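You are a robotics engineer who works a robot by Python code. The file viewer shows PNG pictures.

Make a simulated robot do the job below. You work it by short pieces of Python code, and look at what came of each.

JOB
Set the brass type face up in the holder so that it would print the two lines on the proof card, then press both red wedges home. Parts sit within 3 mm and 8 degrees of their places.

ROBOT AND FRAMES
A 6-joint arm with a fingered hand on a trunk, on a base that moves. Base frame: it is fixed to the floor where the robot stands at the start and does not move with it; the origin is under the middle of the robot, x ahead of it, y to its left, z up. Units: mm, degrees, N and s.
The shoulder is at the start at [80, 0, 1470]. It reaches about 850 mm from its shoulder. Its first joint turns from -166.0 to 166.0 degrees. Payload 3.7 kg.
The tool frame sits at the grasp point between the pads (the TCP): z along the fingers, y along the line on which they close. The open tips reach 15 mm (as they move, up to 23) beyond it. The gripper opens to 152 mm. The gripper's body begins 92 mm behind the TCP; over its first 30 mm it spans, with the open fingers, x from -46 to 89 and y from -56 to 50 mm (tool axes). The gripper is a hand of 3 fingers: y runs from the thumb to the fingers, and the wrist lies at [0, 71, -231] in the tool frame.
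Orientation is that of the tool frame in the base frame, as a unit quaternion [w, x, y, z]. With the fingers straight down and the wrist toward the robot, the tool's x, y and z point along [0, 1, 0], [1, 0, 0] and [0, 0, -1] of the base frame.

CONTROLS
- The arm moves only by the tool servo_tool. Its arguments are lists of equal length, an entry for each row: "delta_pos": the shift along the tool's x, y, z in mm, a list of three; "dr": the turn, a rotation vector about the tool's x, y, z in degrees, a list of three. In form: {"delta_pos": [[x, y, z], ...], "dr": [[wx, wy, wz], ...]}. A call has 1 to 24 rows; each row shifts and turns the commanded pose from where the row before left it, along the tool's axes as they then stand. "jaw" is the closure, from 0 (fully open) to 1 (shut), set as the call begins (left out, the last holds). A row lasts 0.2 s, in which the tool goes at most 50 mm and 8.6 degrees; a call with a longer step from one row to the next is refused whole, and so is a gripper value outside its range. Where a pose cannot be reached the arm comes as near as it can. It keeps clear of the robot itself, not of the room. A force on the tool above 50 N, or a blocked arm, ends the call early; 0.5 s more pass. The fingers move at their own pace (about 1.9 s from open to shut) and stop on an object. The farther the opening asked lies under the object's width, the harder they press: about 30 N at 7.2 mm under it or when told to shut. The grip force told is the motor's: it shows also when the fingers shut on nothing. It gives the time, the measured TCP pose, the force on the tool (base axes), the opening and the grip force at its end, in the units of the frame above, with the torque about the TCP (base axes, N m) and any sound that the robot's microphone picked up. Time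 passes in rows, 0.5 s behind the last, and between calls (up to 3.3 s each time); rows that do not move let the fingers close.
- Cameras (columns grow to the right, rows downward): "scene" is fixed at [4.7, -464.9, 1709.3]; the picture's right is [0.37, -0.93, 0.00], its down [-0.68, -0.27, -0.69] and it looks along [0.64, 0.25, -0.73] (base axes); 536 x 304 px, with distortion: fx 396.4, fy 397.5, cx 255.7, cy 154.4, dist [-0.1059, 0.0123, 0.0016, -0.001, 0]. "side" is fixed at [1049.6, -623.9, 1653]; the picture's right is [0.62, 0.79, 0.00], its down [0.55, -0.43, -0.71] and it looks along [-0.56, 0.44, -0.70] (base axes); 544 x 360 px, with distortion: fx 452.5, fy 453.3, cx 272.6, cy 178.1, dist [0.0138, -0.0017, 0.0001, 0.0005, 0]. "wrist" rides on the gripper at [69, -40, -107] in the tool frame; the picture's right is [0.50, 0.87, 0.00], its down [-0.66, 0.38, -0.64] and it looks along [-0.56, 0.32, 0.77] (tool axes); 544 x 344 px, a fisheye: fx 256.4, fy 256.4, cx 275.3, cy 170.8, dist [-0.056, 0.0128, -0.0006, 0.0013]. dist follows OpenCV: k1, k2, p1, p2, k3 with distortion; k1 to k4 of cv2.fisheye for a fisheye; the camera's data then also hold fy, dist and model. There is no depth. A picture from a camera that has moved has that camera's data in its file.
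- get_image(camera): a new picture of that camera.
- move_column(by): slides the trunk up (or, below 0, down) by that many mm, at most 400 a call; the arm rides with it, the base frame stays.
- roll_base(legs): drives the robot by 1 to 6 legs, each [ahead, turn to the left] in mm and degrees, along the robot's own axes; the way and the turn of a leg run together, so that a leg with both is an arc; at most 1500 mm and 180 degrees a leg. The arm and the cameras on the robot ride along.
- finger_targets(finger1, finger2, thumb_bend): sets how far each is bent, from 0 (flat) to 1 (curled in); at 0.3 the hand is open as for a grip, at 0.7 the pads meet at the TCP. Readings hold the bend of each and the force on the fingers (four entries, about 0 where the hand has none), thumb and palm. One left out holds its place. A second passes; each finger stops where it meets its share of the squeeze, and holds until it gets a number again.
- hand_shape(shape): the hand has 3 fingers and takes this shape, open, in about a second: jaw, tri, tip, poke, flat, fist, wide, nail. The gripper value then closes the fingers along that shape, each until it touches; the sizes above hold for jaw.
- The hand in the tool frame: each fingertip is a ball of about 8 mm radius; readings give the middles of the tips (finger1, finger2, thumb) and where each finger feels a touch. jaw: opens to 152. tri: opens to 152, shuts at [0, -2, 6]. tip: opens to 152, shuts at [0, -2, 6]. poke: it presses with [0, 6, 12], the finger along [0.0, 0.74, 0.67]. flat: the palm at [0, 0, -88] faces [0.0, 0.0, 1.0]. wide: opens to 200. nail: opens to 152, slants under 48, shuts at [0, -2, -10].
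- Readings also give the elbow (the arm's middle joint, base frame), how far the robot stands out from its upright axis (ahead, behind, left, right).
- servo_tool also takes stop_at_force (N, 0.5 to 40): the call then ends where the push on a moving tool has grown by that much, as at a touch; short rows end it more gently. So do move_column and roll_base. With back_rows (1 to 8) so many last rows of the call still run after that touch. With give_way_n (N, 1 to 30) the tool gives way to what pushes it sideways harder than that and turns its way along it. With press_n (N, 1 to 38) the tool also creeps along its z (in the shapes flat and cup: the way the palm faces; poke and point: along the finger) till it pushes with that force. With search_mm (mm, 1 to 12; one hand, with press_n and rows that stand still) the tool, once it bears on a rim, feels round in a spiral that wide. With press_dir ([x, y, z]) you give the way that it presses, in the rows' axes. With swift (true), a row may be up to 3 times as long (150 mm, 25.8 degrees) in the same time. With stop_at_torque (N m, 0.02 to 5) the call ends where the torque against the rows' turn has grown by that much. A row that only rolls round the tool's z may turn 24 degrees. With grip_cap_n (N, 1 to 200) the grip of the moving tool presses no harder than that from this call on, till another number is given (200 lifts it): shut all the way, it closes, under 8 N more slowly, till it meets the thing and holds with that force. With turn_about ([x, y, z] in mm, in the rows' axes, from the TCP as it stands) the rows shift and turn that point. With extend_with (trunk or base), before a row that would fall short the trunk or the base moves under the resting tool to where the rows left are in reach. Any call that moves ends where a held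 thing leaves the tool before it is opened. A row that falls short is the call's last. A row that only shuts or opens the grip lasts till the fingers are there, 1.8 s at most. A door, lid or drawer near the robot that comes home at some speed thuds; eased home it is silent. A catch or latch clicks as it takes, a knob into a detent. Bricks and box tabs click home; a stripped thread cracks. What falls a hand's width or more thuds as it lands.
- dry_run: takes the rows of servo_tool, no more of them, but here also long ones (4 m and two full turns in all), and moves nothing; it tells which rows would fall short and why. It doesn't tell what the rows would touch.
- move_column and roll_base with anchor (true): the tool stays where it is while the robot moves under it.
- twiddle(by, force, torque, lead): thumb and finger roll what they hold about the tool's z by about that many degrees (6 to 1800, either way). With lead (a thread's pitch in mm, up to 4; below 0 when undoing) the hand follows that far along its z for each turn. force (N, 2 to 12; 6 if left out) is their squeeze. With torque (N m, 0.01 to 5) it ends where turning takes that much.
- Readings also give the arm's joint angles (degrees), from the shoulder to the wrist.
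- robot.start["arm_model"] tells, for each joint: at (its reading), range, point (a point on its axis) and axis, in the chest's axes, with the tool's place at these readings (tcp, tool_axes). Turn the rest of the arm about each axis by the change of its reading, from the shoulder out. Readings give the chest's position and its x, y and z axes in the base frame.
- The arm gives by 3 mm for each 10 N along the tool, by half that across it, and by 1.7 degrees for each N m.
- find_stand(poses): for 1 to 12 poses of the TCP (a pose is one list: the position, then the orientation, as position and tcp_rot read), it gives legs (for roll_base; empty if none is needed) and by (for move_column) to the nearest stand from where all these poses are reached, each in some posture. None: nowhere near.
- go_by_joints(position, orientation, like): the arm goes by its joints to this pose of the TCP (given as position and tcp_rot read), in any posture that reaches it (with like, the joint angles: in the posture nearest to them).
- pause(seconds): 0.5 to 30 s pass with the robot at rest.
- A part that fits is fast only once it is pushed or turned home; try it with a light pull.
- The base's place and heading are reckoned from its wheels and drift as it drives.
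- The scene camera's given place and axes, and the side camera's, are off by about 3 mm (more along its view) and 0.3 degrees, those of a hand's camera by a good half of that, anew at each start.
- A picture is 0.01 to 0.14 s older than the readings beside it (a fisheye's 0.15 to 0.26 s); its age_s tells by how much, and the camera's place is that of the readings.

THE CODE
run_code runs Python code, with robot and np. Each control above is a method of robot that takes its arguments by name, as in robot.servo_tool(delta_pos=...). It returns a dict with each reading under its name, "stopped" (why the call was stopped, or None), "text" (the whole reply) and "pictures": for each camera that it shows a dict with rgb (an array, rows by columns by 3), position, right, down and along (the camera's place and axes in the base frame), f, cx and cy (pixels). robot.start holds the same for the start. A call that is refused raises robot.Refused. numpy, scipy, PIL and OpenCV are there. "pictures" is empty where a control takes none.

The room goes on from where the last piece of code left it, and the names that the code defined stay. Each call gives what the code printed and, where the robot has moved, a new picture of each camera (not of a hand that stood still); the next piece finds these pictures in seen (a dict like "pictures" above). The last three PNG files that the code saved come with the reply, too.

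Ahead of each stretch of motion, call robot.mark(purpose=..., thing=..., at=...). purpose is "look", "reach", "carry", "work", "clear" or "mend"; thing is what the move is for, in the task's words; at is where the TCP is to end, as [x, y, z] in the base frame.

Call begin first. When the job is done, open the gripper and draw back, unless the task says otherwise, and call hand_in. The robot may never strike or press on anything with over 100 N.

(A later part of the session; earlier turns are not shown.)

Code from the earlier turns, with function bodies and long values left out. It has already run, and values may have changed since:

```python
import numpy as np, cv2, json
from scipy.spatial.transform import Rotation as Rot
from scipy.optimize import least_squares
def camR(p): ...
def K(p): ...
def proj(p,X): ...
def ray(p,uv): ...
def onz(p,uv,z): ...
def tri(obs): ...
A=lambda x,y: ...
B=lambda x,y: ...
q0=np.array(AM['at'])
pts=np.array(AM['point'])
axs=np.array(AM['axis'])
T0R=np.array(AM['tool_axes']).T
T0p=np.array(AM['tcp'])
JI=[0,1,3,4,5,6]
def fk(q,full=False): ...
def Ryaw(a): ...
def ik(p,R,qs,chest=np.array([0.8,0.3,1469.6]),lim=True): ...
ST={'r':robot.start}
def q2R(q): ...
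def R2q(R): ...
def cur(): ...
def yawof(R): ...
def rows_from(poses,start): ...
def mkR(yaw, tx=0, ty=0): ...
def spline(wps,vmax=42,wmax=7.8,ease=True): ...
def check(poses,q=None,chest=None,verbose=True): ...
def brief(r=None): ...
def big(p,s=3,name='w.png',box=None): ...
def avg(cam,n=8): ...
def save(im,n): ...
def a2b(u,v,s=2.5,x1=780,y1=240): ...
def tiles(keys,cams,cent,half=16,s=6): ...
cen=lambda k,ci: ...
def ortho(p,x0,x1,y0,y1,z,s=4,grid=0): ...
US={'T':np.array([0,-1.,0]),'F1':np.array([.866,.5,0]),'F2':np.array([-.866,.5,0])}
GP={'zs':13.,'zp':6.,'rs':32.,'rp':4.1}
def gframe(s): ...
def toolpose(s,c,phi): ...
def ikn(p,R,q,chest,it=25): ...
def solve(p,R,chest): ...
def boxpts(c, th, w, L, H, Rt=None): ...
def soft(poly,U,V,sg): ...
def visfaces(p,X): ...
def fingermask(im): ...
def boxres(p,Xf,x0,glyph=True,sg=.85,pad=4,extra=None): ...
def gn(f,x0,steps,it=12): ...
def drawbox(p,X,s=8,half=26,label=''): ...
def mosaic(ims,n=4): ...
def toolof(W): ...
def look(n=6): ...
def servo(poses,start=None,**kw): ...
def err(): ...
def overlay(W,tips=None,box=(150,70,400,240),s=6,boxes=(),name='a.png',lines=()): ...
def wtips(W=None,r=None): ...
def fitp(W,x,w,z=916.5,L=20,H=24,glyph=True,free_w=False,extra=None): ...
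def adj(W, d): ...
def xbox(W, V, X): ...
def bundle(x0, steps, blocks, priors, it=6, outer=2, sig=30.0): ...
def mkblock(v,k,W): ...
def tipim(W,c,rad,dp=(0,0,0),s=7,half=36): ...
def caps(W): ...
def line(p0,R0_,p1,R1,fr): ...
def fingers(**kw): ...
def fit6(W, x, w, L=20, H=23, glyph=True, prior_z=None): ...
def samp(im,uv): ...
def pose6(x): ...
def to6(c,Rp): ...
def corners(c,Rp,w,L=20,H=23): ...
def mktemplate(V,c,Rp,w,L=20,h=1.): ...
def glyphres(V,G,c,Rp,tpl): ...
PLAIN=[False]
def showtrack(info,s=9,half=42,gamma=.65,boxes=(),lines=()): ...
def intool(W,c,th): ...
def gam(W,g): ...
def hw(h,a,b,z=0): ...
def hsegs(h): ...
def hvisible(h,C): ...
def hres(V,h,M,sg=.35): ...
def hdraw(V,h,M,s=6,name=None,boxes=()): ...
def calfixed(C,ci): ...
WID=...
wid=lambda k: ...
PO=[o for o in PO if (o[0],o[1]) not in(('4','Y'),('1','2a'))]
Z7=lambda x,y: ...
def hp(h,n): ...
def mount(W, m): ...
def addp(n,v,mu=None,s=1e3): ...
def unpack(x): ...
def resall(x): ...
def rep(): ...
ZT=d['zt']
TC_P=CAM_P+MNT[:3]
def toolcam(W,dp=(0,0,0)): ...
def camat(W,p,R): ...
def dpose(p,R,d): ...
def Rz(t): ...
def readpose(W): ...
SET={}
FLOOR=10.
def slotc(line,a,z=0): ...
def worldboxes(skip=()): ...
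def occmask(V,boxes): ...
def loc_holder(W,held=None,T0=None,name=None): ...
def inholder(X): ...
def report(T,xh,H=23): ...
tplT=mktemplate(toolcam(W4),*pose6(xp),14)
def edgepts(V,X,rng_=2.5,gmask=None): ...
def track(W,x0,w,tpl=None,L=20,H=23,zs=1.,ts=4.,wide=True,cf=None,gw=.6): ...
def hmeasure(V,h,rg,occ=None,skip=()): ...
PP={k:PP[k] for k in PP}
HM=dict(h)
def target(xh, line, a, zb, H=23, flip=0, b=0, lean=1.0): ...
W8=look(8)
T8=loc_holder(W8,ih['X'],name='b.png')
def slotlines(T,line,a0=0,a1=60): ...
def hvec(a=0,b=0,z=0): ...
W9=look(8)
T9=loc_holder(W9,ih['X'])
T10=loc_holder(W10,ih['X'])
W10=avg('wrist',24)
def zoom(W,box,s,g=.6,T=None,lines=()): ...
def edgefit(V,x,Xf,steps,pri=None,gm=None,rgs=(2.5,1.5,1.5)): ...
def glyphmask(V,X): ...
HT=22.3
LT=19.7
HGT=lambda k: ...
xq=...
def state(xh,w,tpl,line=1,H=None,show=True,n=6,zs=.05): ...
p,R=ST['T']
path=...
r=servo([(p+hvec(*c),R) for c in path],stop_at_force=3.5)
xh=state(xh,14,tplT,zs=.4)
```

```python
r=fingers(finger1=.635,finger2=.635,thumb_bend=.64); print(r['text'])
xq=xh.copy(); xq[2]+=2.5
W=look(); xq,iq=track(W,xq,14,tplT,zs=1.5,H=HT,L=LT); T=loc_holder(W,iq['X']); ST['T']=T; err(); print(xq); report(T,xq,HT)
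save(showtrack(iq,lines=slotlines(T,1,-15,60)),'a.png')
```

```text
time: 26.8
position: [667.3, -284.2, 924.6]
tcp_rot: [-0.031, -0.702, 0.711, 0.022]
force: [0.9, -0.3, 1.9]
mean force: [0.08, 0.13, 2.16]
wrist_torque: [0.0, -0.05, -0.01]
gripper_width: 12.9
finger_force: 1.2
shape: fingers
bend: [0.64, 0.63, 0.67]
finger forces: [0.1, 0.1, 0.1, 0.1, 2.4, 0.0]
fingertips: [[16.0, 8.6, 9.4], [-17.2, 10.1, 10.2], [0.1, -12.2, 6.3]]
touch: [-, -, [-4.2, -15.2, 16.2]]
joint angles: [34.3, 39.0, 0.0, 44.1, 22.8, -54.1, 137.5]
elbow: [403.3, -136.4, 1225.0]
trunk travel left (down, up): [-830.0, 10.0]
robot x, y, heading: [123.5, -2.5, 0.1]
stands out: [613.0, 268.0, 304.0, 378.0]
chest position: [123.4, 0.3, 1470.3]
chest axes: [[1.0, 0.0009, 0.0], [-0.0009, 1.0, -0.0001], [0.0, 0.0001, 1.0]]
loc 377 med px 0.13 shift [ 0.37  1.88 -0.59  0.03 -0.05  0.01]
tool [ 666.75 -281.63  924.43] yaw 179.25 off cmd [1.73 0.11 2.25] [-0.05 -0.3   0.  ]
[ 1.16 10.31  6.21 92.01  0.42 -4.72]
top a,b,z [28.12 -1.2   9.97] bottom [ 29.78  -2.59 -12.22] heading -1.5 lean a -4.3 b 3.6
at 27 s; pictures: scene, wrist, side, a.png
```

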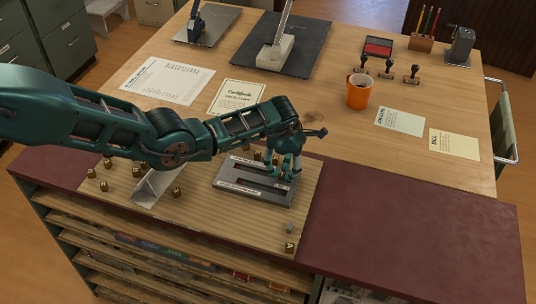

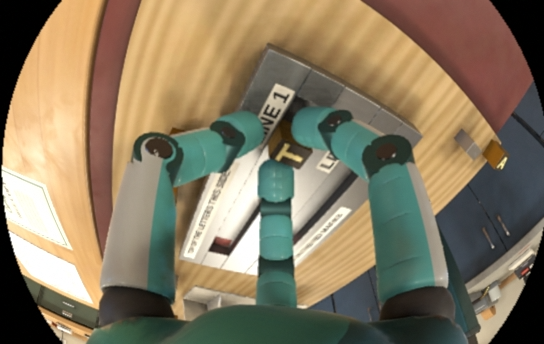

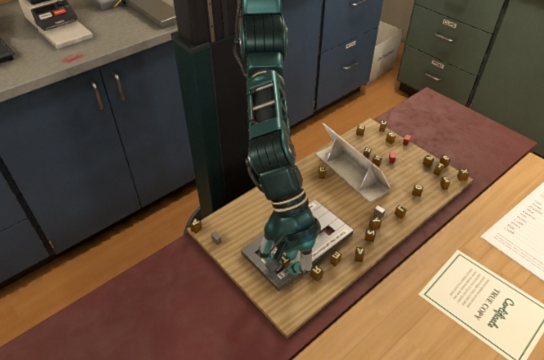

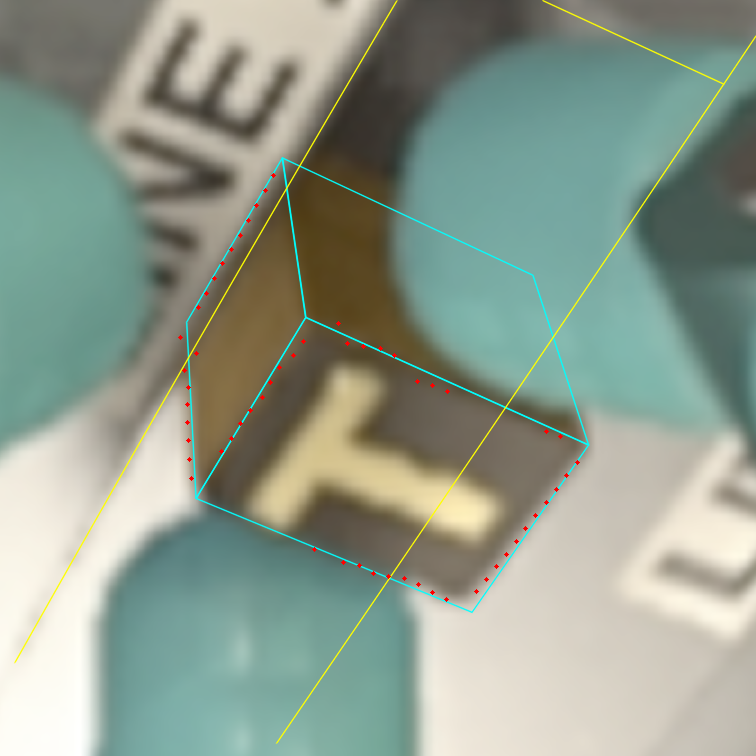

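```python
def fitset(V,line,a,w,H=None,z=None,freez=True):
    H=H or HT; z0=H-FLOOR if z is None else z
    Xf=lambda x:corners(hw(HM,x[0],-(line-1)*HM['pitch']+x[1],x[2]),Rz(HM['t']+x[3]),w,LT,max(x[2],1))
    x=np.array([a,0,z0,0.]); 
    return edgefit(V,x,Xf,[.1,.1,.1,.5],pri=lambda x:[x[1]/.2,(x[2]-z0)/(2 if freez else .1),x[3]/1.],gm=None if PLAIN[0] else glyphmask(V,Xf(x)))
PLAIN[0]=False; x,inf=fitset(camat(W,*T),1,28,14,z=11.5); print(x,inf['e'],inf['n']); save(showtrack(inf),'a.png')
CH=np.array([123.3,0.,1470.])
def fkw(q): p,R=fk(q); return p+CH,R
def fkq(q):
    Rr=np.eye(3); t=np.zeros(3)
    for i in JI:
        a=AXN[i]; th=np.radians(q[i]-q0[i]); Kx=KX[i]; Ri=np.eye(3)+np.sin(th)*Kx+(1-np.cos(th))*(Kx@Kx); t=Rr@(pts[i]-Ri@pts[i])+t; Rr=Rr@Ri
    return Rr@T0p+t+CH,Rr@T0R
AXN={i:axs[i]/np.linalg.norm(axs[i]) for i in JI}; KX={i:np.array([[0,-a[2],a[1]],[a[2],0,-a[0]],[-a[1],a[0],0]]) for i,a in AXN.items()}
def sp_(x,k): return k*np.log1p(np.exp(np.clip(x/k,-30,30)))
def ikq7(p,zdir,q7,q):
    I=[0,1,3,4,5]
    def f(x):
        qq=q.copy(); qq[I]=x; qq[6]=q7; pp,R=fkq(qq)
        return np.r_[(pp-p),57*(R[:,2]-zdir)*.3,sp_(-111-qq[5],1.)*1.5,sp_(26-qq[3],1.5)*1.]
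    s_=least_squares(f,q[I],method='lm'); q=q.copy(); q[I]=s_.x; q[6]=q7; return q
def resample(D,vmax,wmax,ease=(.45,.3)):
    Pp=np.array([d_[0] for d_ in D]); RR=Rot.from_matrix([d_[1] for d_ in D])
    dl=np.linalg.norm(np.diff(Pp,axis=0),axis=1); da=np.degrees((RR[:-1].inv()*RR[1:]).magnitude())
    vm=np.array([d_[2] if len(d_)>2 else vmax for d_ in D])[1:]
    L=np.r_[0,np.cumsum(np.maximum(dl/np.minimum(vm,vmax),da/wmax)+1e-6)]
    n=max(2,int(np.ceil(L[-1]+2-sum(ease)))); w=np.ones(n); w[0]=ease[0]; w[-1]=ease[1]; t=np.minimum(np.cumsum(w)/w.sum()*L[-1],L[-1])
    from scipy.spatial.transform import Slerp
    Rs=Slerp(L,RR)(t).as_matrix(); return [(np.array([np.interp(ti,L,Pp[:,k]) for k in range(3)]),Ri) for ti,Ri in zip(t,Rs)]
def sstep(x): x=np.clip(x,0,1); return x*x*(3-2*x)
def transit(T0,T1,up0=18,up1=8,zs=None,via=None,first=None,vmax=46,wmax=8.2,N=44,q1=None):
    # rise straight, arc over at height zs, come down; the turn runs with the arc, by way of the last joint
    (p0,Ra),(p1,Rb)=T0,T1
    qa=ikn(p0,Ra,ST['r']['joint angles'],CH)[0]; qb,m=solve(p1,Rb,CH) if q1 is None else (q1,9)
    A_=p0+[0,0,up0]+(first if first is not None else 0); B_=p1+[0,0,up1]; zs=zs or max(A_[2],B_[2])+12
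    via=[np.array(v,float) for v in (via or [])]
    cp=[A_,np.r_[A_[:2],zs+6]]+via+[np.r_[B_[:2],zs+6],B_]
    from scipy.interpolate import BSpline
    if not via: cp.insert(2,np.r_[(A_[:2]+B_[:2])/2,zs+4])
    k=3; kn=np.r_[[0]*k,np.linspace(0,1,len(cp)-k+1),[1]*k]; cu=BSpline(kn,np.array(cp),k)(np.linspace(0,1,400))
    sl=np.r_[0,np.cumsum(np.linalg.norm(np.diff(cu,axis=0),axis=1))]; sl/=sl[-1]
    D=[(p0,Ra,14),((p0+A_)/2+(first/2 if first is not None else 0),Ra,14),(A_,Ra,25)]; q=ikn(A_,Ra,qa,CH)[0]; q7a=q[6]; q7b=ikn(B_,Rb,qb,CH)[0][6]; big_=abs(q7b-q7a)>120; Q=[q]
    rv=Rot.from_matrix(Rb@Ra.T).as_rotvec()
    for i in range(1,N+1):
        f=i/N; pp=np.array([np.interp(f,sl,cu[:,j]) for j in range(3)]); g=.5*f+.5*sstep(f)
        if big_ or np.linalg.norm(rv)>2.4:
            zd=Ra[:,2]*(1-g)+Rb[:,2]*g; q=ikq7(pp,zd/np.linalg.norm(zd),q7a+(q7b-q7a)*g,q); pq,Rq=fkq(q)
            if i>N-4: w_=(i-N+4)/4; Rq=Rot.from_rotvec(Rot.from_matrix(Rb@Rq.T).as_rotvec()*w_).as_matrix()@Rq
            D.append((pp,Rq))
        else:
            Rq=Rot.from_rotvec(rv*g).as_matrix()@Ra; q=ikn(pp,Rq,q,CH)[0]; D.append((pp,Rq))
    D.append((p1,Rb,25))
    return resample(D,vmax,wmax)
def qpath(poses):
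    q=np.array(ST['r']['joint angles']); Q=[];E=[]
    for p,R in poses: q,e=ikn(p,R,q,CH); Q.append(q); E.append(e)
    Q=np.array(Q); print('rows',len(poses),'q min',Q.min(0).round(0),'max',Q.max(0).round(0),'ik err %.1f'%max(E),'max tilt %.0f'%max(np.degrees(np.arccos(-R[2,2])) for p,R in poses),'end',Q[-1].round(0)); return Q
GP.update(zs=13.5,zp=6.3,rs=32.5,rp=4.5)
Tend=toolpose('T',[*PP['Aa'][:2],ZT-3.5+30],PP['Aa'][2]); print(Tend[0],solve(*Tend,CH))
poses=transit(ST['T'],Tend,up0=20,zs=985,wmax=15.5,via=[(680,-230,1000)]); Q=qpath(poses)
for (p,R),q in zip(poses,Q): print(p.round(0),round(yawof(R)),round(np.degrees(np.arccos(-R[2,2]))),q.round(0))
```

```text
[26.47 -0.03 12.87 -0.36] 0.12106671295480756 42
[ 719.36 -138.66  949.2 ] (array([   8.28,   24.31,    0.  ,   70.86,  -32.21,  -54.04, -136.91]), np.float64(35.085335263767405))
rows 24 q min [   7.   24.    0.   26.  -45. -111. -138.] max [ 36.  56.   0.  73.  37. -54. 139.] ik err 0.0 max tilt 11 end [   8.   24.    0.   71.  -32.  -54. -137.]
[ 667. -282.  931.] 179 4 [ 34.  38.   0.  47.  22. -56. 139.]
[ 667. -281.  951.] -176 4 [ 35.  38.   0.  52.  24. -62. 135.]
[ 667. -279.  966.] -161 4 [ 36.  40.   0.  52.  31. -71. 120.]
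[ 669. -274.  977.] -146 3 [ 36.  43.   0.  48.  35. -79. 107.]
[ 671. -268.  985.] -131 3 [ 36.  47.   0.  42.  37. -86.  93.]
[ 673. -260.  990.] -116 3 [ 35.  51.   0.  33.  37. -91.  79.]
[ 675. -252.  992.] -101 3 [ 34.  54.   0.  29.  34. -96.  66.]
[ 678. -245.  994.] -86 6 [  32.   54.    0.   28.   30. -101.   54.]
[ 680. -238.  995.] -71 8 [  31.   55.    0.   27.   24. -105.   41.]
[ 683. -231.  995.] -56 10 [  28.   55.    0.   27.   16. -108.   29.]
[ 685. -224.  995.] -41 11 [  26.   55.    0.   27.    8. -110.   16.]
[ 688. -217.  995.] -26 11 [  23.   56.    0.   26.   -0. -111.    4.]
[ 690. -210.  995.] -11 11 [  21.   55.    0.   26.   -9. -111.   -9.]
[ 693. -203.  995.] 4 10 [  18.   55.    0.   27.  -18. -110.  -22.]
[ 696. -197.  995.] 19 9 [  16.   54.    0.   28.  -26. -107.  -34.]
[ 698. -190.  994.] 34 7 [  14.   53.    0.   30.  -33. -104.  -47.]
[ 702. -181.  993.] 49 7 [  11.   48.    0.   40.  -39. -102.  -61.]
[ 705. -173.  991.] 64 8 [ 10.  42.   0.  50. -43. -97. -75.]
[ 708. -166.  989.] 79 9 [  8.  38.   0.  58. -45. -91. -87.]
[ 711. -158.  986.] 94 9 [  7.  33.   0.  64. -45. -83. -99.]
[ 714. -150.  981.] 109 10 [   7.   30.    0.   69.  -42.  -74. -112.]
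[ 717. -143.  973.] 124 10 [   7.   27.    0.   72.  -38.  -65. -125.]
[ 719. -139.  956.] 138 11 [   8.   24.    0.   73.  -32.  -55. -138.]
[ 719. -139.  949.] 138 11 [   8.   24.    0.   71.  -32.  -54. -137.]
at 27 s; pictures: a.png
```

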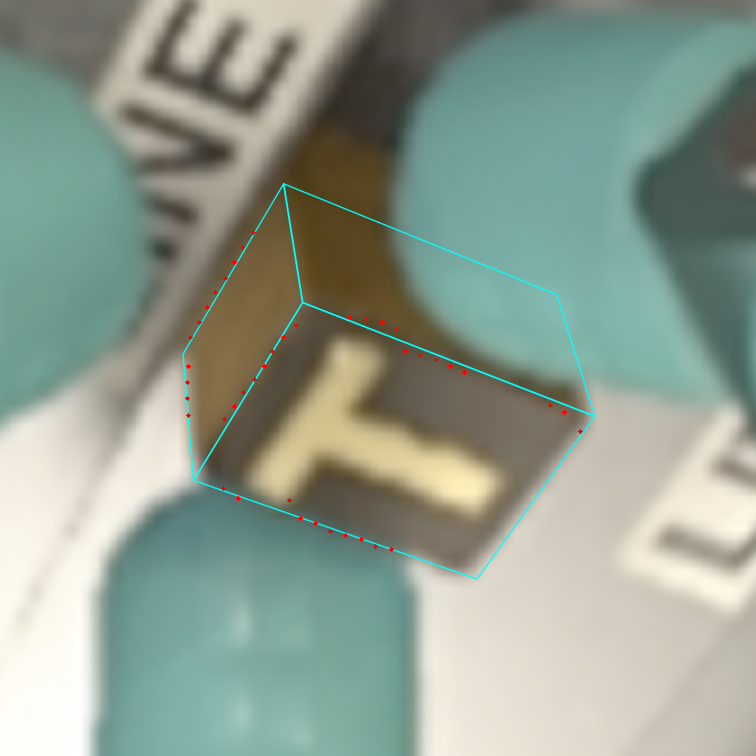

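```python
SET['Ta']=(1,27.5)
dp,dr=rows_from(poses,ST['T']); t_=robot.dry_run(delta_pos=dp,dr=dr)['text']; print(t_)
if 'every row' in t_:
    robot.mark(purpose='reach',thing='brass type A',at=(Tend[0]-[0,0,30]).round(1).tolist())
    r=servo(poses,swift=True); brief()
    r=fingers(finger1=.7,finger2=.7,thumb_bend=.555); brief()
    r=robot.pause(seconds=.6); ST['r']=r; print(r['text'])
    WA=look(8); err(); big(WA)
```

```text
every row is in reach
fingertips at the last pose, as now bent (base frame): [[702.0, -148.0, 937.0], [724.0, -123.0, 936.0], [729.0, -150.0, 944.0]]
t 32.0 pos [718.5, -140.3, 946.8] yaw 138.3 z [ 0.13 -0.13 -0.98] F [-0.6, -0.3, -0.4] w 21.0 ff 0.0 stop None
   q [8.5, 24.6, 0.0, 70.1, -32.0, -53.9, -137.3] tips [[19.4, 10.7, 6.0], [-19.2, 10.9, 6.8], [-1.2, -19.5, 6.3]] bend [0.63, 0.63, 0.64] [0.0, 0.1, 0.0, 0.0, 0.0, 0.0]
t 33.0 pos [718.1, -140.2, 946.9] yaw 138.0 z [ 0.14 -0.13 -0.98] F [0.4, 0.1, -0.2] w 27.4 ff 0.1 stop None
   q [8.5, 24.5, 0.0, 70.3, -32.0, -54.0, -137.1] tips [[9.3, 4.6, 6.8], [-7.5, 4.9, 6.9], [0.7, -37.0, 6.2]] bend [0.69, 0.69, 0.54] [0.0, 0.0, 0.0, 0.0, 0.1, 0.1]
time: 33.6
position: [718.1, -140.2, 947.0]
tcp_rot: [0.036, -0.405, 0.91, -0.086]
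force: [-0.2, 0.2, -0.4]
mean force: [-0.07, -0.03, 0.24]
wrist_torque: [0.03, -0.01, 0.01]
gripper_width: 27.0
finger_force: 0.2
shape: fingers
bend: [0.7, 0.69, 0.55]
finger forces: [0.1, 0.1, 0.1, 0.0, 0.1, 0.0]
fingertips: [[7.6, 4.7, 5.9], [-8.5, 5.1, 5.7], [-0.2, -36.6, 7.5]]
joint angles: [8.5, 24.6, 0.0, 70.3, -32.0, -54.0, -137.1]
elbow: [374.0, -25.4, 1173.3]
trunk travel left (down, up): [-830.0, 10.0]
robot x, y, heading: [123.5, -2.5, 0.1]
stands out: [652.0, 268.0, 304.0, 304.0]
chest position: [123.4, 0.2, 1470.3]
chest axes: [[1.0, 0.0008, 0.0], [-0.0008, 1.0, 0.0], [0.0, 0.0, 1.0]]
tool [ 717.85 -139.31  948.48] yaw 138.06 off cmd [-1.51 -0.66 -0.72] [0.05 0.41 0.02]
at 34 s; pictures: scene, wrist, side, w.png
```

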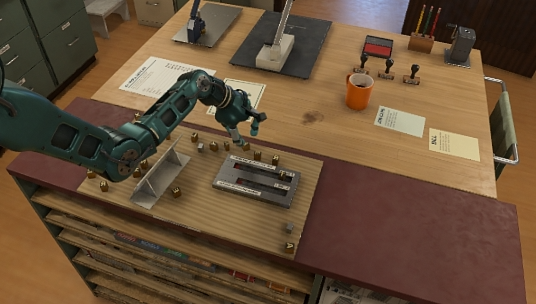

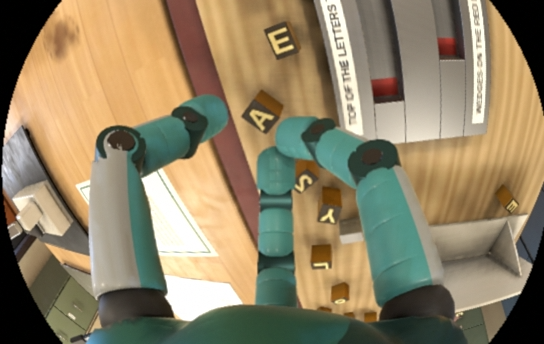

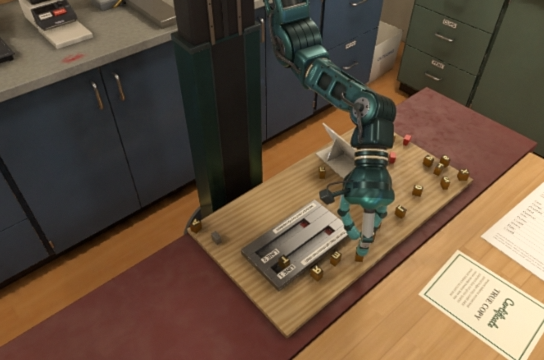

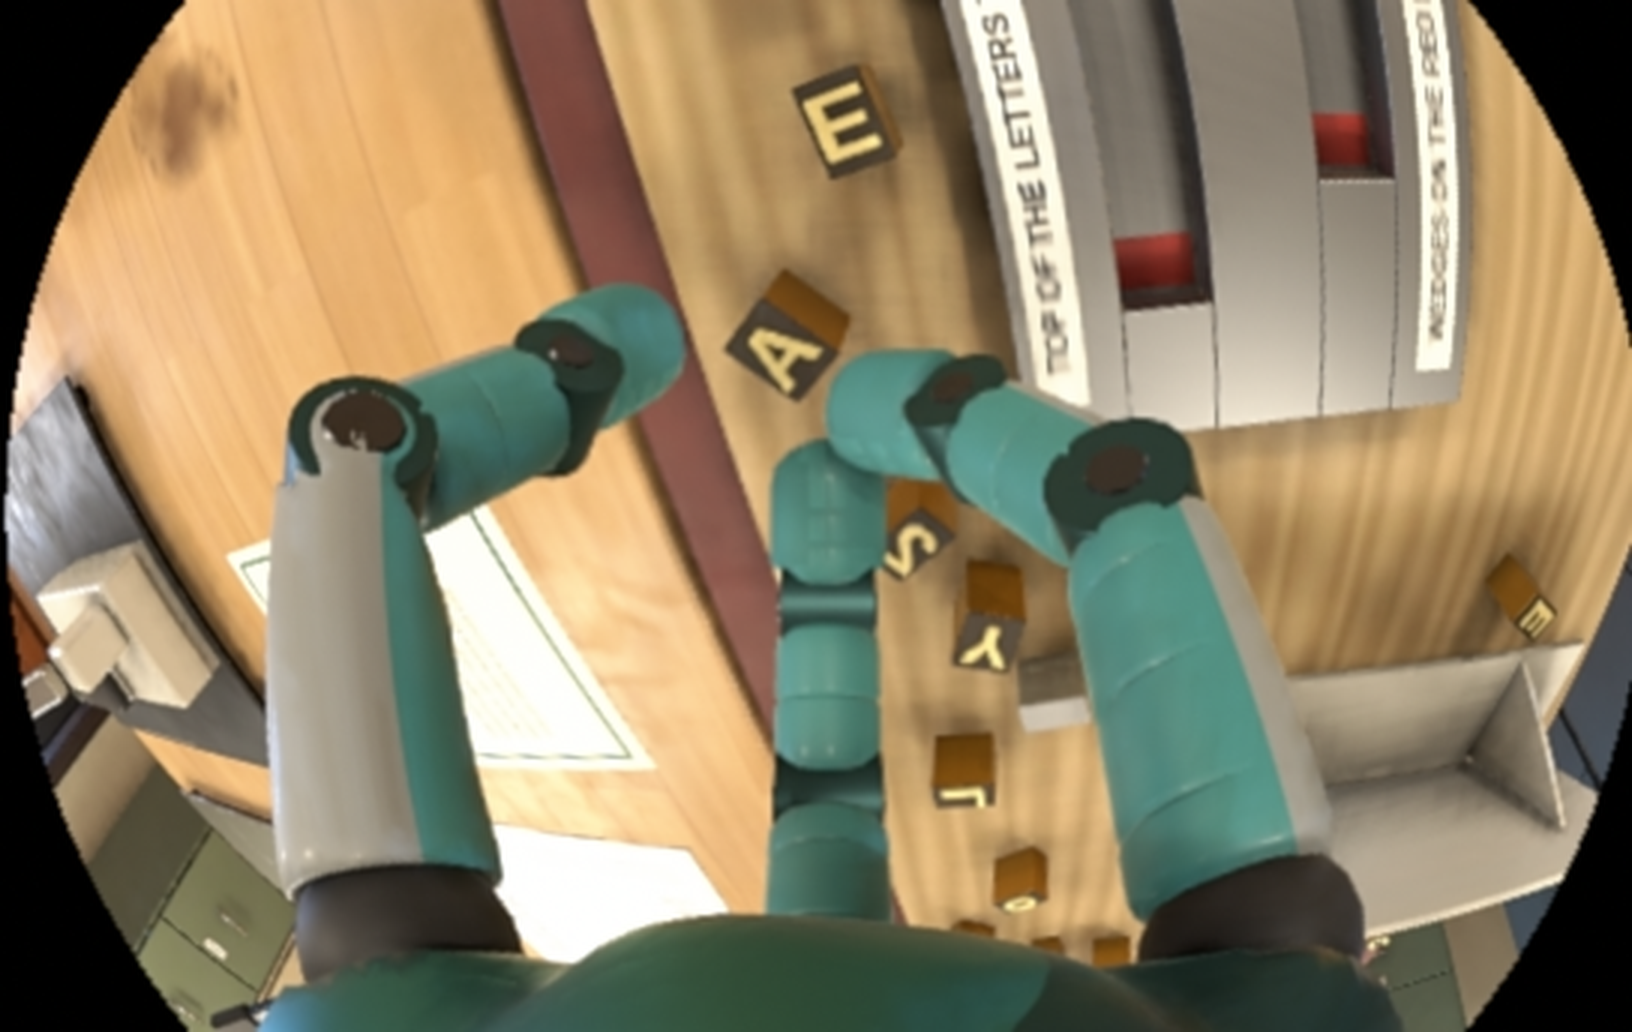

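```python
def pbox(k,x=None):
    x=PP[k] if x is None else x
    return corners(np.array([x[0],x[1],ZT-HT+HGT(k)]),Rz(x[2]),x[3] if len(x)>3 else wid(k),LT,HGT(k))
def worldboxes(skip=()):
    B={k:pbox(k) for k in PP if k not in skip}
    B.update({k:corners(slotc(l,a,HGT(k)-FLOOR),Rz(HM['t']),wid(k),LT,HGT(k)-FLOOR) for k,(l,a) in SET.items() if k not in skip}); return B
def visible(V,k,minpx=15,minfree=.6):
    X=pbox(k); c=X.mean(0); v=c-V['position']
    if v@V['along']/np.linalg.norm(v)<.5: return False
    uv=proj(V,X)
    if uv[:,0].min()<10 or uv[:,0].max()>534 or uv[:,1].min()<6 or uv[:,1].max()>300 or np.ptp(uv,axis=0).max()<minpx: return False
    m=occmask(V,[X]); return (~fingermask(V['rgb'])[m]).mean()>minfree
def pedges(V,k,X,rg):
    PLAIN[0]=k.startswith('sp') or k.startswith('w')
    oth=[B for kk,B in worldboxes((k,)).items() if np.linalg.norm(B.mean(0)-V['position'])<np.linalg.norm(X.mean(0)-V['position'])]
    gm=cv2.dilate(occmask(V,oth).astype(np.uint8),np.ones((5,5)))>0
    return edgepts(V,X,rg,gm if PLAIN[0] else gm|glyphmask(V,X))
def epres(V,X,EP,sg=.5):
    if not EP: return np.zeros(0)
    I=[e[0] for e in EP];J=[e[1] for e in EP];S=np.array([e[2] for e in EP])[:,None]
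    d_=((proj(V,X[I]+(X[J]-X[I])*S)-np.array([e[4] for e in EP]))*np.array([e[3] for e in EP])).sum(1)/sg
    return np.sign(d_)*np.sqrt(4*np.log1p(d_*d_/4))*np.array([e[5] for e in EP])
UNC={k:(1.5,6) for k in PP}
for k in PP:
    n=len([o for o in PO if o[1]==k])
    if n: UNC[k]=(.5,1.5) if n>1 else (.8,3)
def locate(W,tgt=None,holder=True,skip=(),update=True,T0=None,name='a.png',maxd=260):
    p0,R0_=T0 or readpose(W); V=camat(W,p0,R0_)
    ks=[k for k in PP if k not in skip and (k==tgt or (visible(V,k) and np.linalg.norm(pbox(k).mean(0)-V['position'])<maxd))]
    x=np.r_[np.zeros(6),np.ravel([PP[k][:3] for k in ks])]; xp_=x.copy(); sg=np.r_[[1.5,1.5,1.],[.12]*3,np.ravel([[UNC[k][0],UNC[k][0],UNC[k][1]] for k in ks])]
    # coarse: each piece by the area fit
    for i,k in enumerate(ks):
        xx,_,e=fitp(V,PP[k],wid(k),z=ZT-HT+HGT(k),L=LT,H=HGT(k),glyph=not k.startswith('sp'))
        if np.hypot(*(xx[:2]-PP[k][:2]))<6 and abs(xx[2]-PP[k][2])<20: x[6+3*i:9+3*i]=xx
    for it,rg in enumerate((2.5,2,1.5)):
        V=camat(W,*dpose(p0,R0_,x[:6])); E=[pedges(V,k,pbox(k,x[6+3*i:9+3*i]),rg) for i,k in enumerate(ks)]
        M=hmeasure(V,HM,(4,2.5,1.5)[it],occmask(V,list(worldboxes().values())),skip=('l1b','l2a','l3b','l4a','l4b')) if holder else []
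        def f(x):
            V=camat(W,*dpose(p0,R0_,x[:6]))
            return np.concatenate([(x-xp_)/sg]+[epres(V,pbox(k,x[6+3*i:9+3*i]),E[i])*.6 for i,k in enumerate(ks)]+([hres(V,HM,M,sg=.35*(2.5,1.6,1)[it])*.5] if len(M)>20 else []))
        x=least_squares(f,x).x
    T=dpose(p0,R0_,x[:6]); V=camat(W,*T); print('shift',x[:6].round(2),'holder pts',len(M)); ims=[]
    for i,k in enumerate(ks):
        xx=x[6+3*i:9+3*i]; e=np.median(np.abs(epres(V,pbox(k,xx),E[i])))*.5 if E[i] else 9
        print('  ',k,xx.round(2),'moved',(xx-PP[k][:3]).round(1),'n',len(E[i]),'e %.2f'%e)
        if update and (len(E[i])>25 or k==tgt): PP[k]=list(xx); UNC[k]=(min(UNC[k][0],.5),min(UNC[k][1],1.5))
        if E[i]:
            im=showtrack(dict(V=V,X=pbox(k,xx),U=np.array([e[4] for e in E[i]])),s=5,half=34); cv2.putText(im,k,(3,14),0,.5,(255,255,255),1); ims.insert(0 if k==tgt else len(ims),im)
    if name and ims: save(mosaic(ims[:8],4),name)
    ST['T']=T; ST['V']=V; return T
PP['2a'][2]=-133
T=locate(WA,'Aa'); err()
PLAIN[0]=False
for k in ('Aa','Ea'):
    Xf=lambda x:pbox(k,x); x,inf=edgefit(ST['V'],np.r_[PP[k],wid(k)],Xf,[.1,.1,.5,.1],gm=glyphmask(ST['V'],pbox(k))); print(k,x,inf['e'])
V=toolcam(WA)
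for c,a in caps(WA):
    s_='T' if c[0]<275 else 'F1'; u=US[s_]; n=np.cross(u,[0,0,1]); n*=np.sign(n@TC_P); dd=ray(V,c); X=TC_P+dd*(10.5-n@TC_P)/(n@dd); print(c,a,s_,'r %.1f z %.1f'%(X@u,X[2]))
overlay(V,[np.array(t) for t in ST['r']['fingertips']],box=(150,70,400,220),s=6,name='b.png')
```

```text
shift [ 2.3   0.21 -0.82  0.05 -0.12 -0.09] holder pts 295
   L [708.6    3.05   2.41] moved [-0.3  0.2 -1. ] n 39 e 0.27
   Y [697.07 -65.42  73.7 ] moved [-0.4 -0.2  1. ] n 63 e 0.18
   sp1 [679.42 -32.62   8.84] moved [-0.4  0.1 -0.4] n 42 e 0.13
   2a [ 712.74  -98.45 -138.77] moved [ 0.4 -1.2 -5.8] n 31 e 0.18
   Aa [ 732.22 -149.94  -47.73] moved [ 1.2 -0.8 -5.7] n 75 e 0.17
   Ea [ 712.61 -193.71  100.61] moved [2.5 0.4 5.6] n 35 e 0.08
tool [ 720.27 -139.54  946.92] yaw 137.92 off cmd [ 0.91 -0.89 -2.28] [ 0.1   0.29 -0.1 ]
Aa [ 732.18 -149.97  -47.72   15.  ] 0.10455401813459281
Ea [ 708.29 -194.54  101.01    5.16] 0.05753946677166878
[227.3 110.2] 16 T r 31.3 z 3.2
[257.6 105.9] 51 T r 16.1 z 23.1
[189.8 116.5] 102 T r 45.7 z -15.6
[268.3 124.5] 35 T r 8.9 z 8.1
[316.4 129. ] 78 F1 r 27.8 z -12.1
[120.9 139.6] 362 T r 63.5 z -45.1
[371.4 156.1] 241 F1 r 44.0 z -42.2
at 34 s; pictures: a.png, b.png
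```

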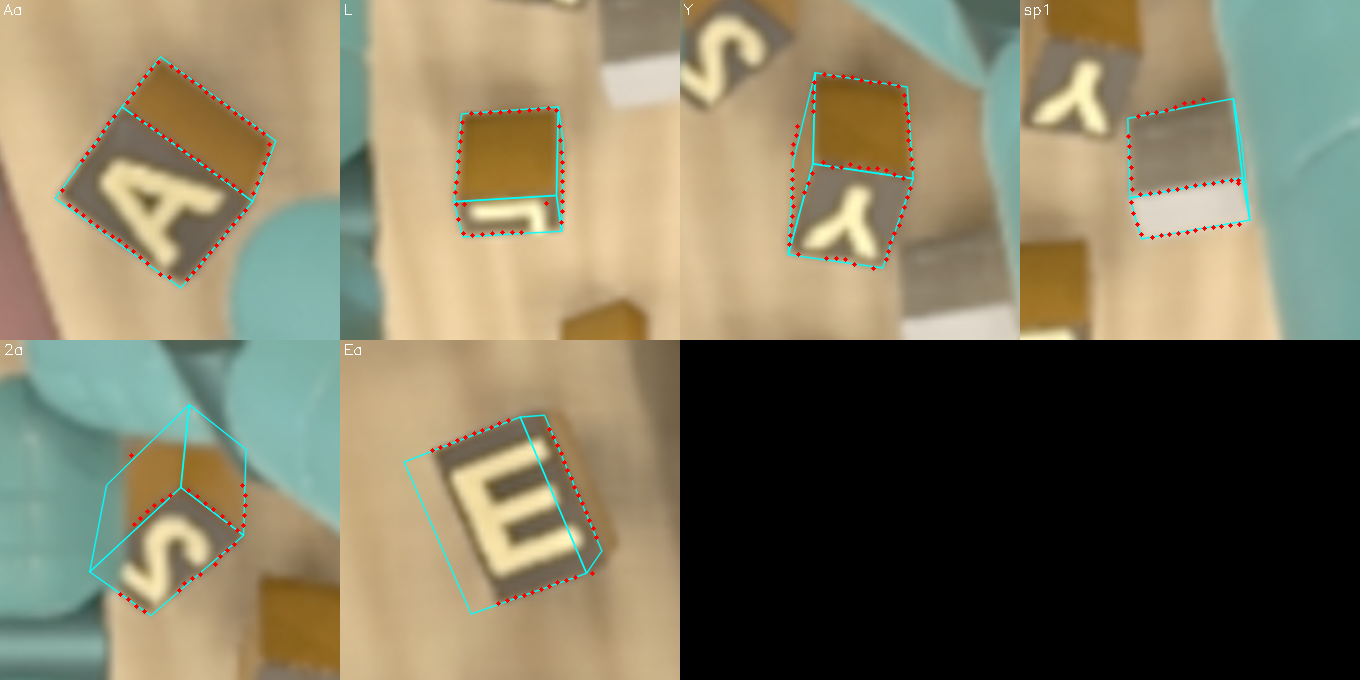

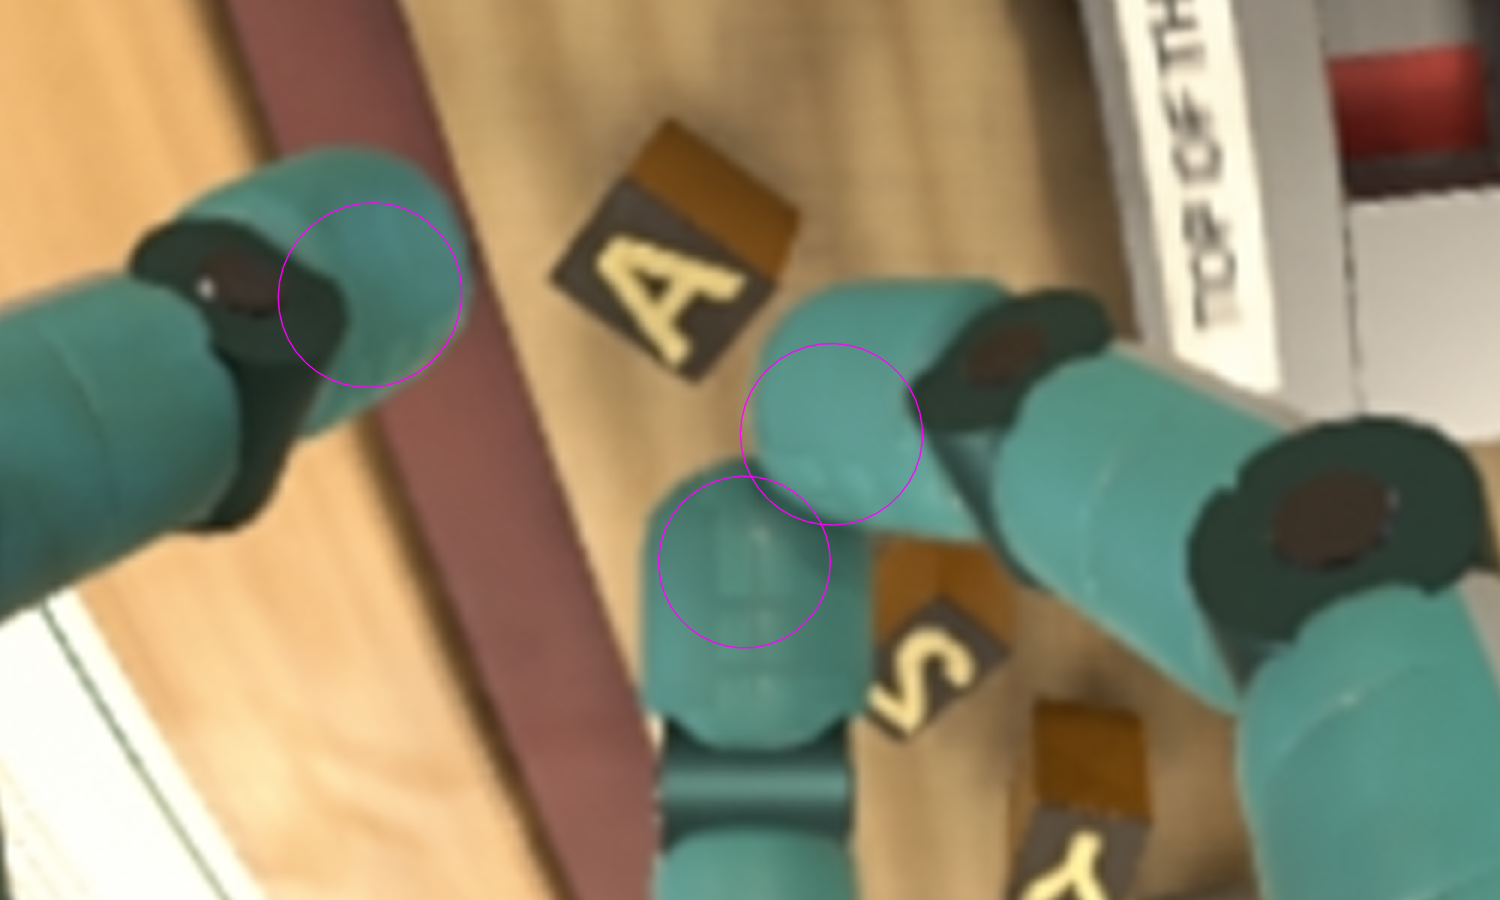

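```python
PP['Ea']=[709.9,-194.2,101.]; UNC['Ea']=(1.,2); WID['A']=15.; WID['Y']=15.4
GR=dict(tilt=4.,r=14.,z=2.5,lat=-.3)
def gripframe(s,tilt=None,roll=0):
    u=US[s]; t=np.radians(GR['tilt'] if tilt is None else tilt); z=np.array([0,0,1.])
    e=u*np.cos(t)+z*np.sin(t); dn=-u*np.sin(t)+z*np.cos(t); G=np.stack([e,np.cross(dn,e),dn],1)@Rot.from_euler('x',roll,degrees=True).as_matrix()
    return u*GR['r']+z*GR['z']+(np.array([GR['lat'],0,0]) if s=='T' else 0),G
def grippose(s,top,phi,tilt=None,roll=0):
    o,G=gripframe(s,tilt,roll); e=np.array([np.cos(np.radians(phi)),np.sin(np.radians(phi)),0]); dn=np.array([0,0,-1.])
    R=np.stack([e,np.cross(dn,e),dn],1)@G.T; return np.asarray(top,float)-R@o,R
def ptop(k): return np.array([PP[k][0],PP[k][1],ZT-HT+HGT(k)])
def evec(phi): return np.array([np.cos(np.radians(phi)),np.sin(np.radians(phi)),0])
def descend(k,s,off=0,roll=0,cap=5,dz=0,tilt=None,**kw):
    phi=PP[k][2]+off; pg,Rg=grippose(s,ptop(k)+[0,0,dz],phi,tilt,roll); e=evec(phi); p,R=ST['T']; h=p[2]-pg[2]
    mid=pg+[0,0,min(12,h*.5)]-e*1.6
    poses=line(p,R,mid,Rg,[.45,1])+[(pg+[0,0,4]-e*1.4,Rg),(pg+[0,0,.8]-e*.7,Rg),(pg,Rg),(pg,Rg)]
    r=servo(poses,grip_cap_n=cap,**kw); return r
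def pre(k,n=6,show='a.png'):
    # the piece between the open fingers: its pose in the tool frame and its letter
    W=look(n); Tc=ST['cmd']; T=locate(W,k,update=False,name=None,T0=Tc,maxd=200); err()
    V=ST['V']; x,inf=edgefit(V,PP[k][:3],lambda x:pbox(k,x),[.1,.1,.5],gm=None if k[0] in'sw' else glyphmask(V,pbox(k))) if not PLAIN.__setitem__(0,k[0] in'sw') else None
    p,R=T; xp=to6(R.T@(np.r_[x[:2],ptop(k)[2]]-p),R.T@Rz(x[2])); print('in tool',xp,'e %.2f'%inf['e'],inf['n'])
    ST['tpl']=None if k[0] in'sw' else mktemplate(toolcam(W),*pose6(xp),wid(k)); ST['xp']=xp; ST['preim']=showtrack(inf,s=8); ST['Wpre']=W
    if show: save(ST['preim'],show)
    return xp
robot.mark(purpose='reach',thing='brass type A',at=grippose('T',ptop('Aa'),PP['Aa'][2])[0].round(1).tolist())
r=descend('Aa','T'); brief()
xp=pre('Aa'); overlay(toolcam(ST['W']),[np.array(t) for t in r['fingertips']],box=(170,80,350,210),s=7,name='b.png',boxes=[corners(*pose6(xp),15,LT,HT)])
```

```text
t 34.9 pos [719.8, -141.0, 917.9] yaw 132.2 z [ 0.05 -0.05 -1.  ] F [0.2, 0.5, -0.4] w 27.0 ff 0.1 stop None
   q [9.5, 31.0, 0.0, 55.1, -32.4, -53.6, -129.8] tips [[7.6, 4.7, 5.9], [-8.5, 5.1, 5.7], [-0.2, -36.6, 7.5]] bend [0.7, 0.69, 0.55] [0.0, 0.0, 0.0, 0.0, 0.1, 0.1]
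shift [-1.43  0.58  0.36 -0.02 -0.12 -0.08] holder pts 297
   Y [697.06 -65.34  73.25] moved [-0.   0.1 -0.4] n 63 e 0.11
   2a [ 712.86  -98.5  -139.1 ] moved [ 0.1 -0.1 -0.3] n 58 e 0.12
   Aa [ 732.22 -149.87  -47.15] moved [0.  0.1 0.6] n 104 e 0.18
   Ea [ 709.78 -194.32  100.03] moved [-0.1 -0.1 -1. ] n 97 e 0.20
tool [ 721.05 -139.1   917.53] yaw 132.18 off cmd [-1.43  0.58  0.36] [-0.02 -0.12 -0.08]
in tool [ -1.04 -15.3    2.98  90.88  -4.09   0.08] e 0.19 105
at 35 s; pictures: scene, wrist, side, a.png, b.png
```

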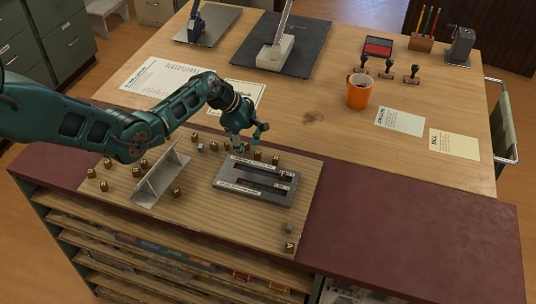

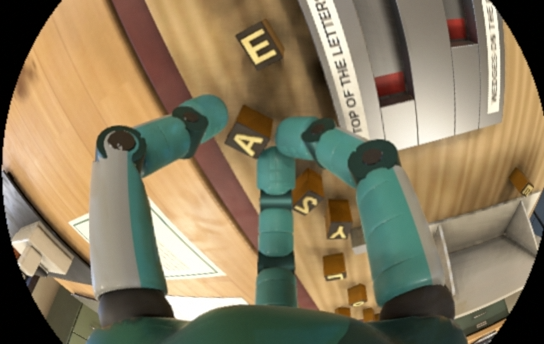

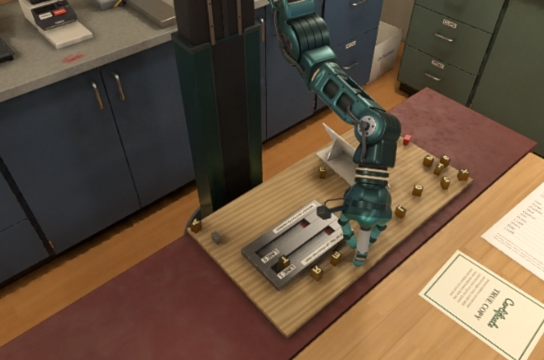

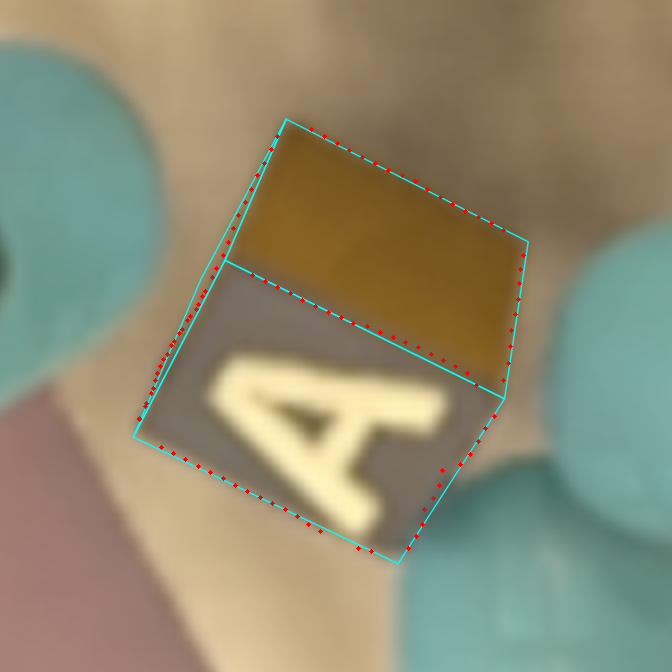

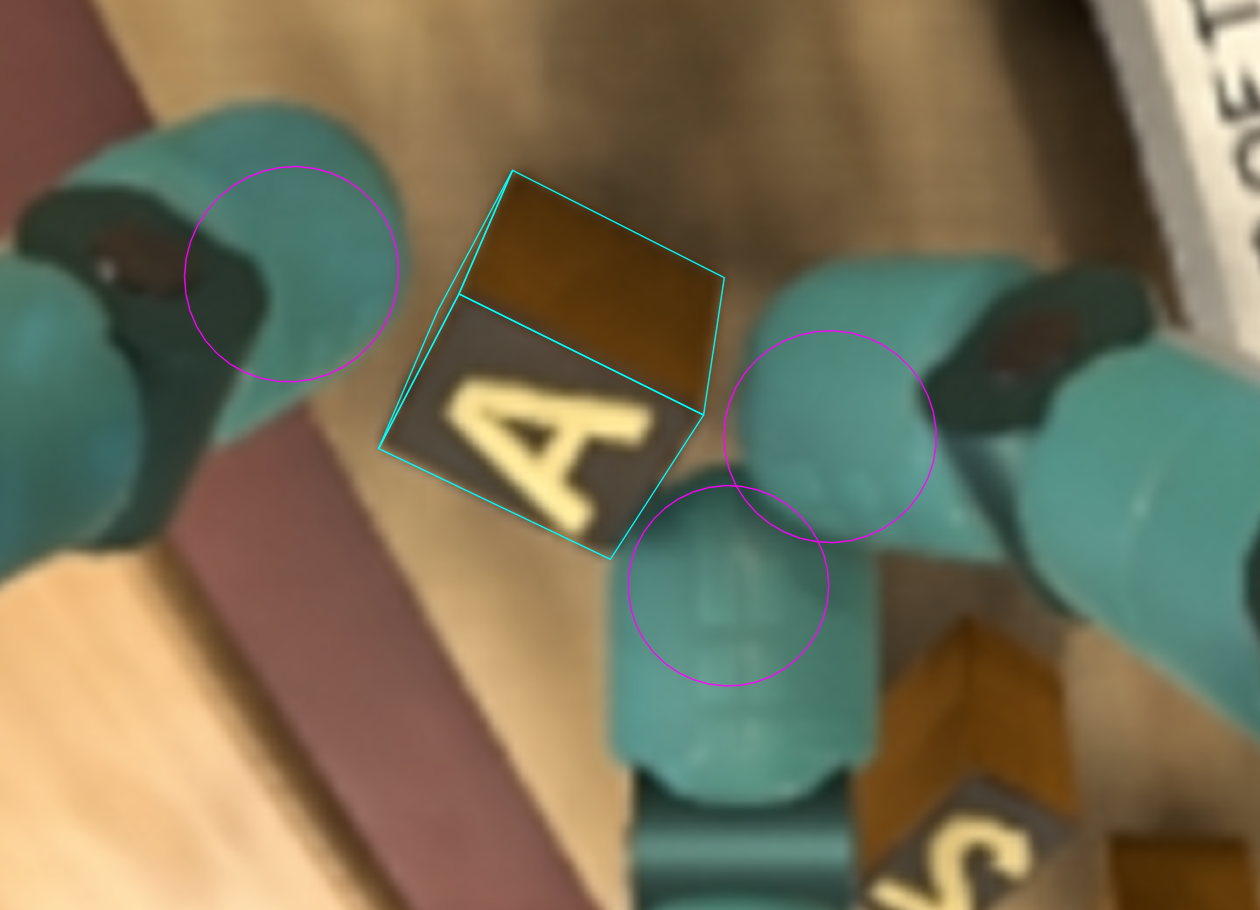

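```python
r=fingers(thumb_bend=.625); brief(); print(r.get('touch'))
W=look(); xh,ih=track(W,xp+[0,2,0,0,0,0],15,ST['tpl'],zs=.4,H=HT,L=LT); print(xh,ih['g'],ih['e'],ih['n']); im1=showtrack(ih,s=8)
r=robot.pause(seconds=.7); ST['r']=r; brief(); print(r.get('touch'))
W=look(); xh,ih=track(W,xh,15,ST['tpl'],zs=.4,H=HT,L=LT,wide=False); print(xh,ih['g'],ih['e'],ih['n'])
save(np.hstack([im1,showtrack(ih,s=8)]),'a.png')
```

```text
t 36.2 pos [719.8, -141.2, 917.9] yaw 132.2 z [ 0.05 -0.05 -1.  ] F [-0.7, 0.1, 0.3] w 18.5 ff 4.1 stop None
   q [9.5, 31.1, 0.0, 54.9, -32.4, -53.6, -129.8] tips [[8.2, 5.2, 7.2], [-7.8, 4.8, 6.2], [-0.2, -27.6, 6.7]] bend [0.69, 0.69, 0.61] [1.2, 2.7, 0.0, 0.0, 3.7, 0.0]
[[3.6, 0.6, 6.1], [-6.8, -2.0, 7.2], [0.1, -21.1, 6.9]]
[ -1.9  -11.88   3.09  88.04  -4.76   0.76] 0.03916124062480902 0.0874909792247694 55
t 36.9 pos [719.7, -141.1, 917.8] yaw 132.2 z [ 0.04 -0.05 -1.  ] F [-0.8, -0.7, -0.5] w 17.6 ff 4.4 stop None
   q [9.5, 31.1, 0.0, 54.9, -32.4, -53.6, -129.8] tips [[7.4, 4.1, 5.7], [-7.4, 5.0, 6.1], [-0.5, -27.5, 6.8]] bend [0.7, 0.69, 0.61] [1.4, 2.9, 0.0, 0.0, 4.1, 0.0]
[[2.4, 0.2, 7.3], [-8.5, -0.7, 6.8], [-1.8, -21.0, 7.0]]
[ -2.3  -11.18   3.13  85.79  -3.2    0.88] 0.04379944535238379 0.06689282216410751 51
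at 37 s; pictures: scene, wrist, side, a.png
```

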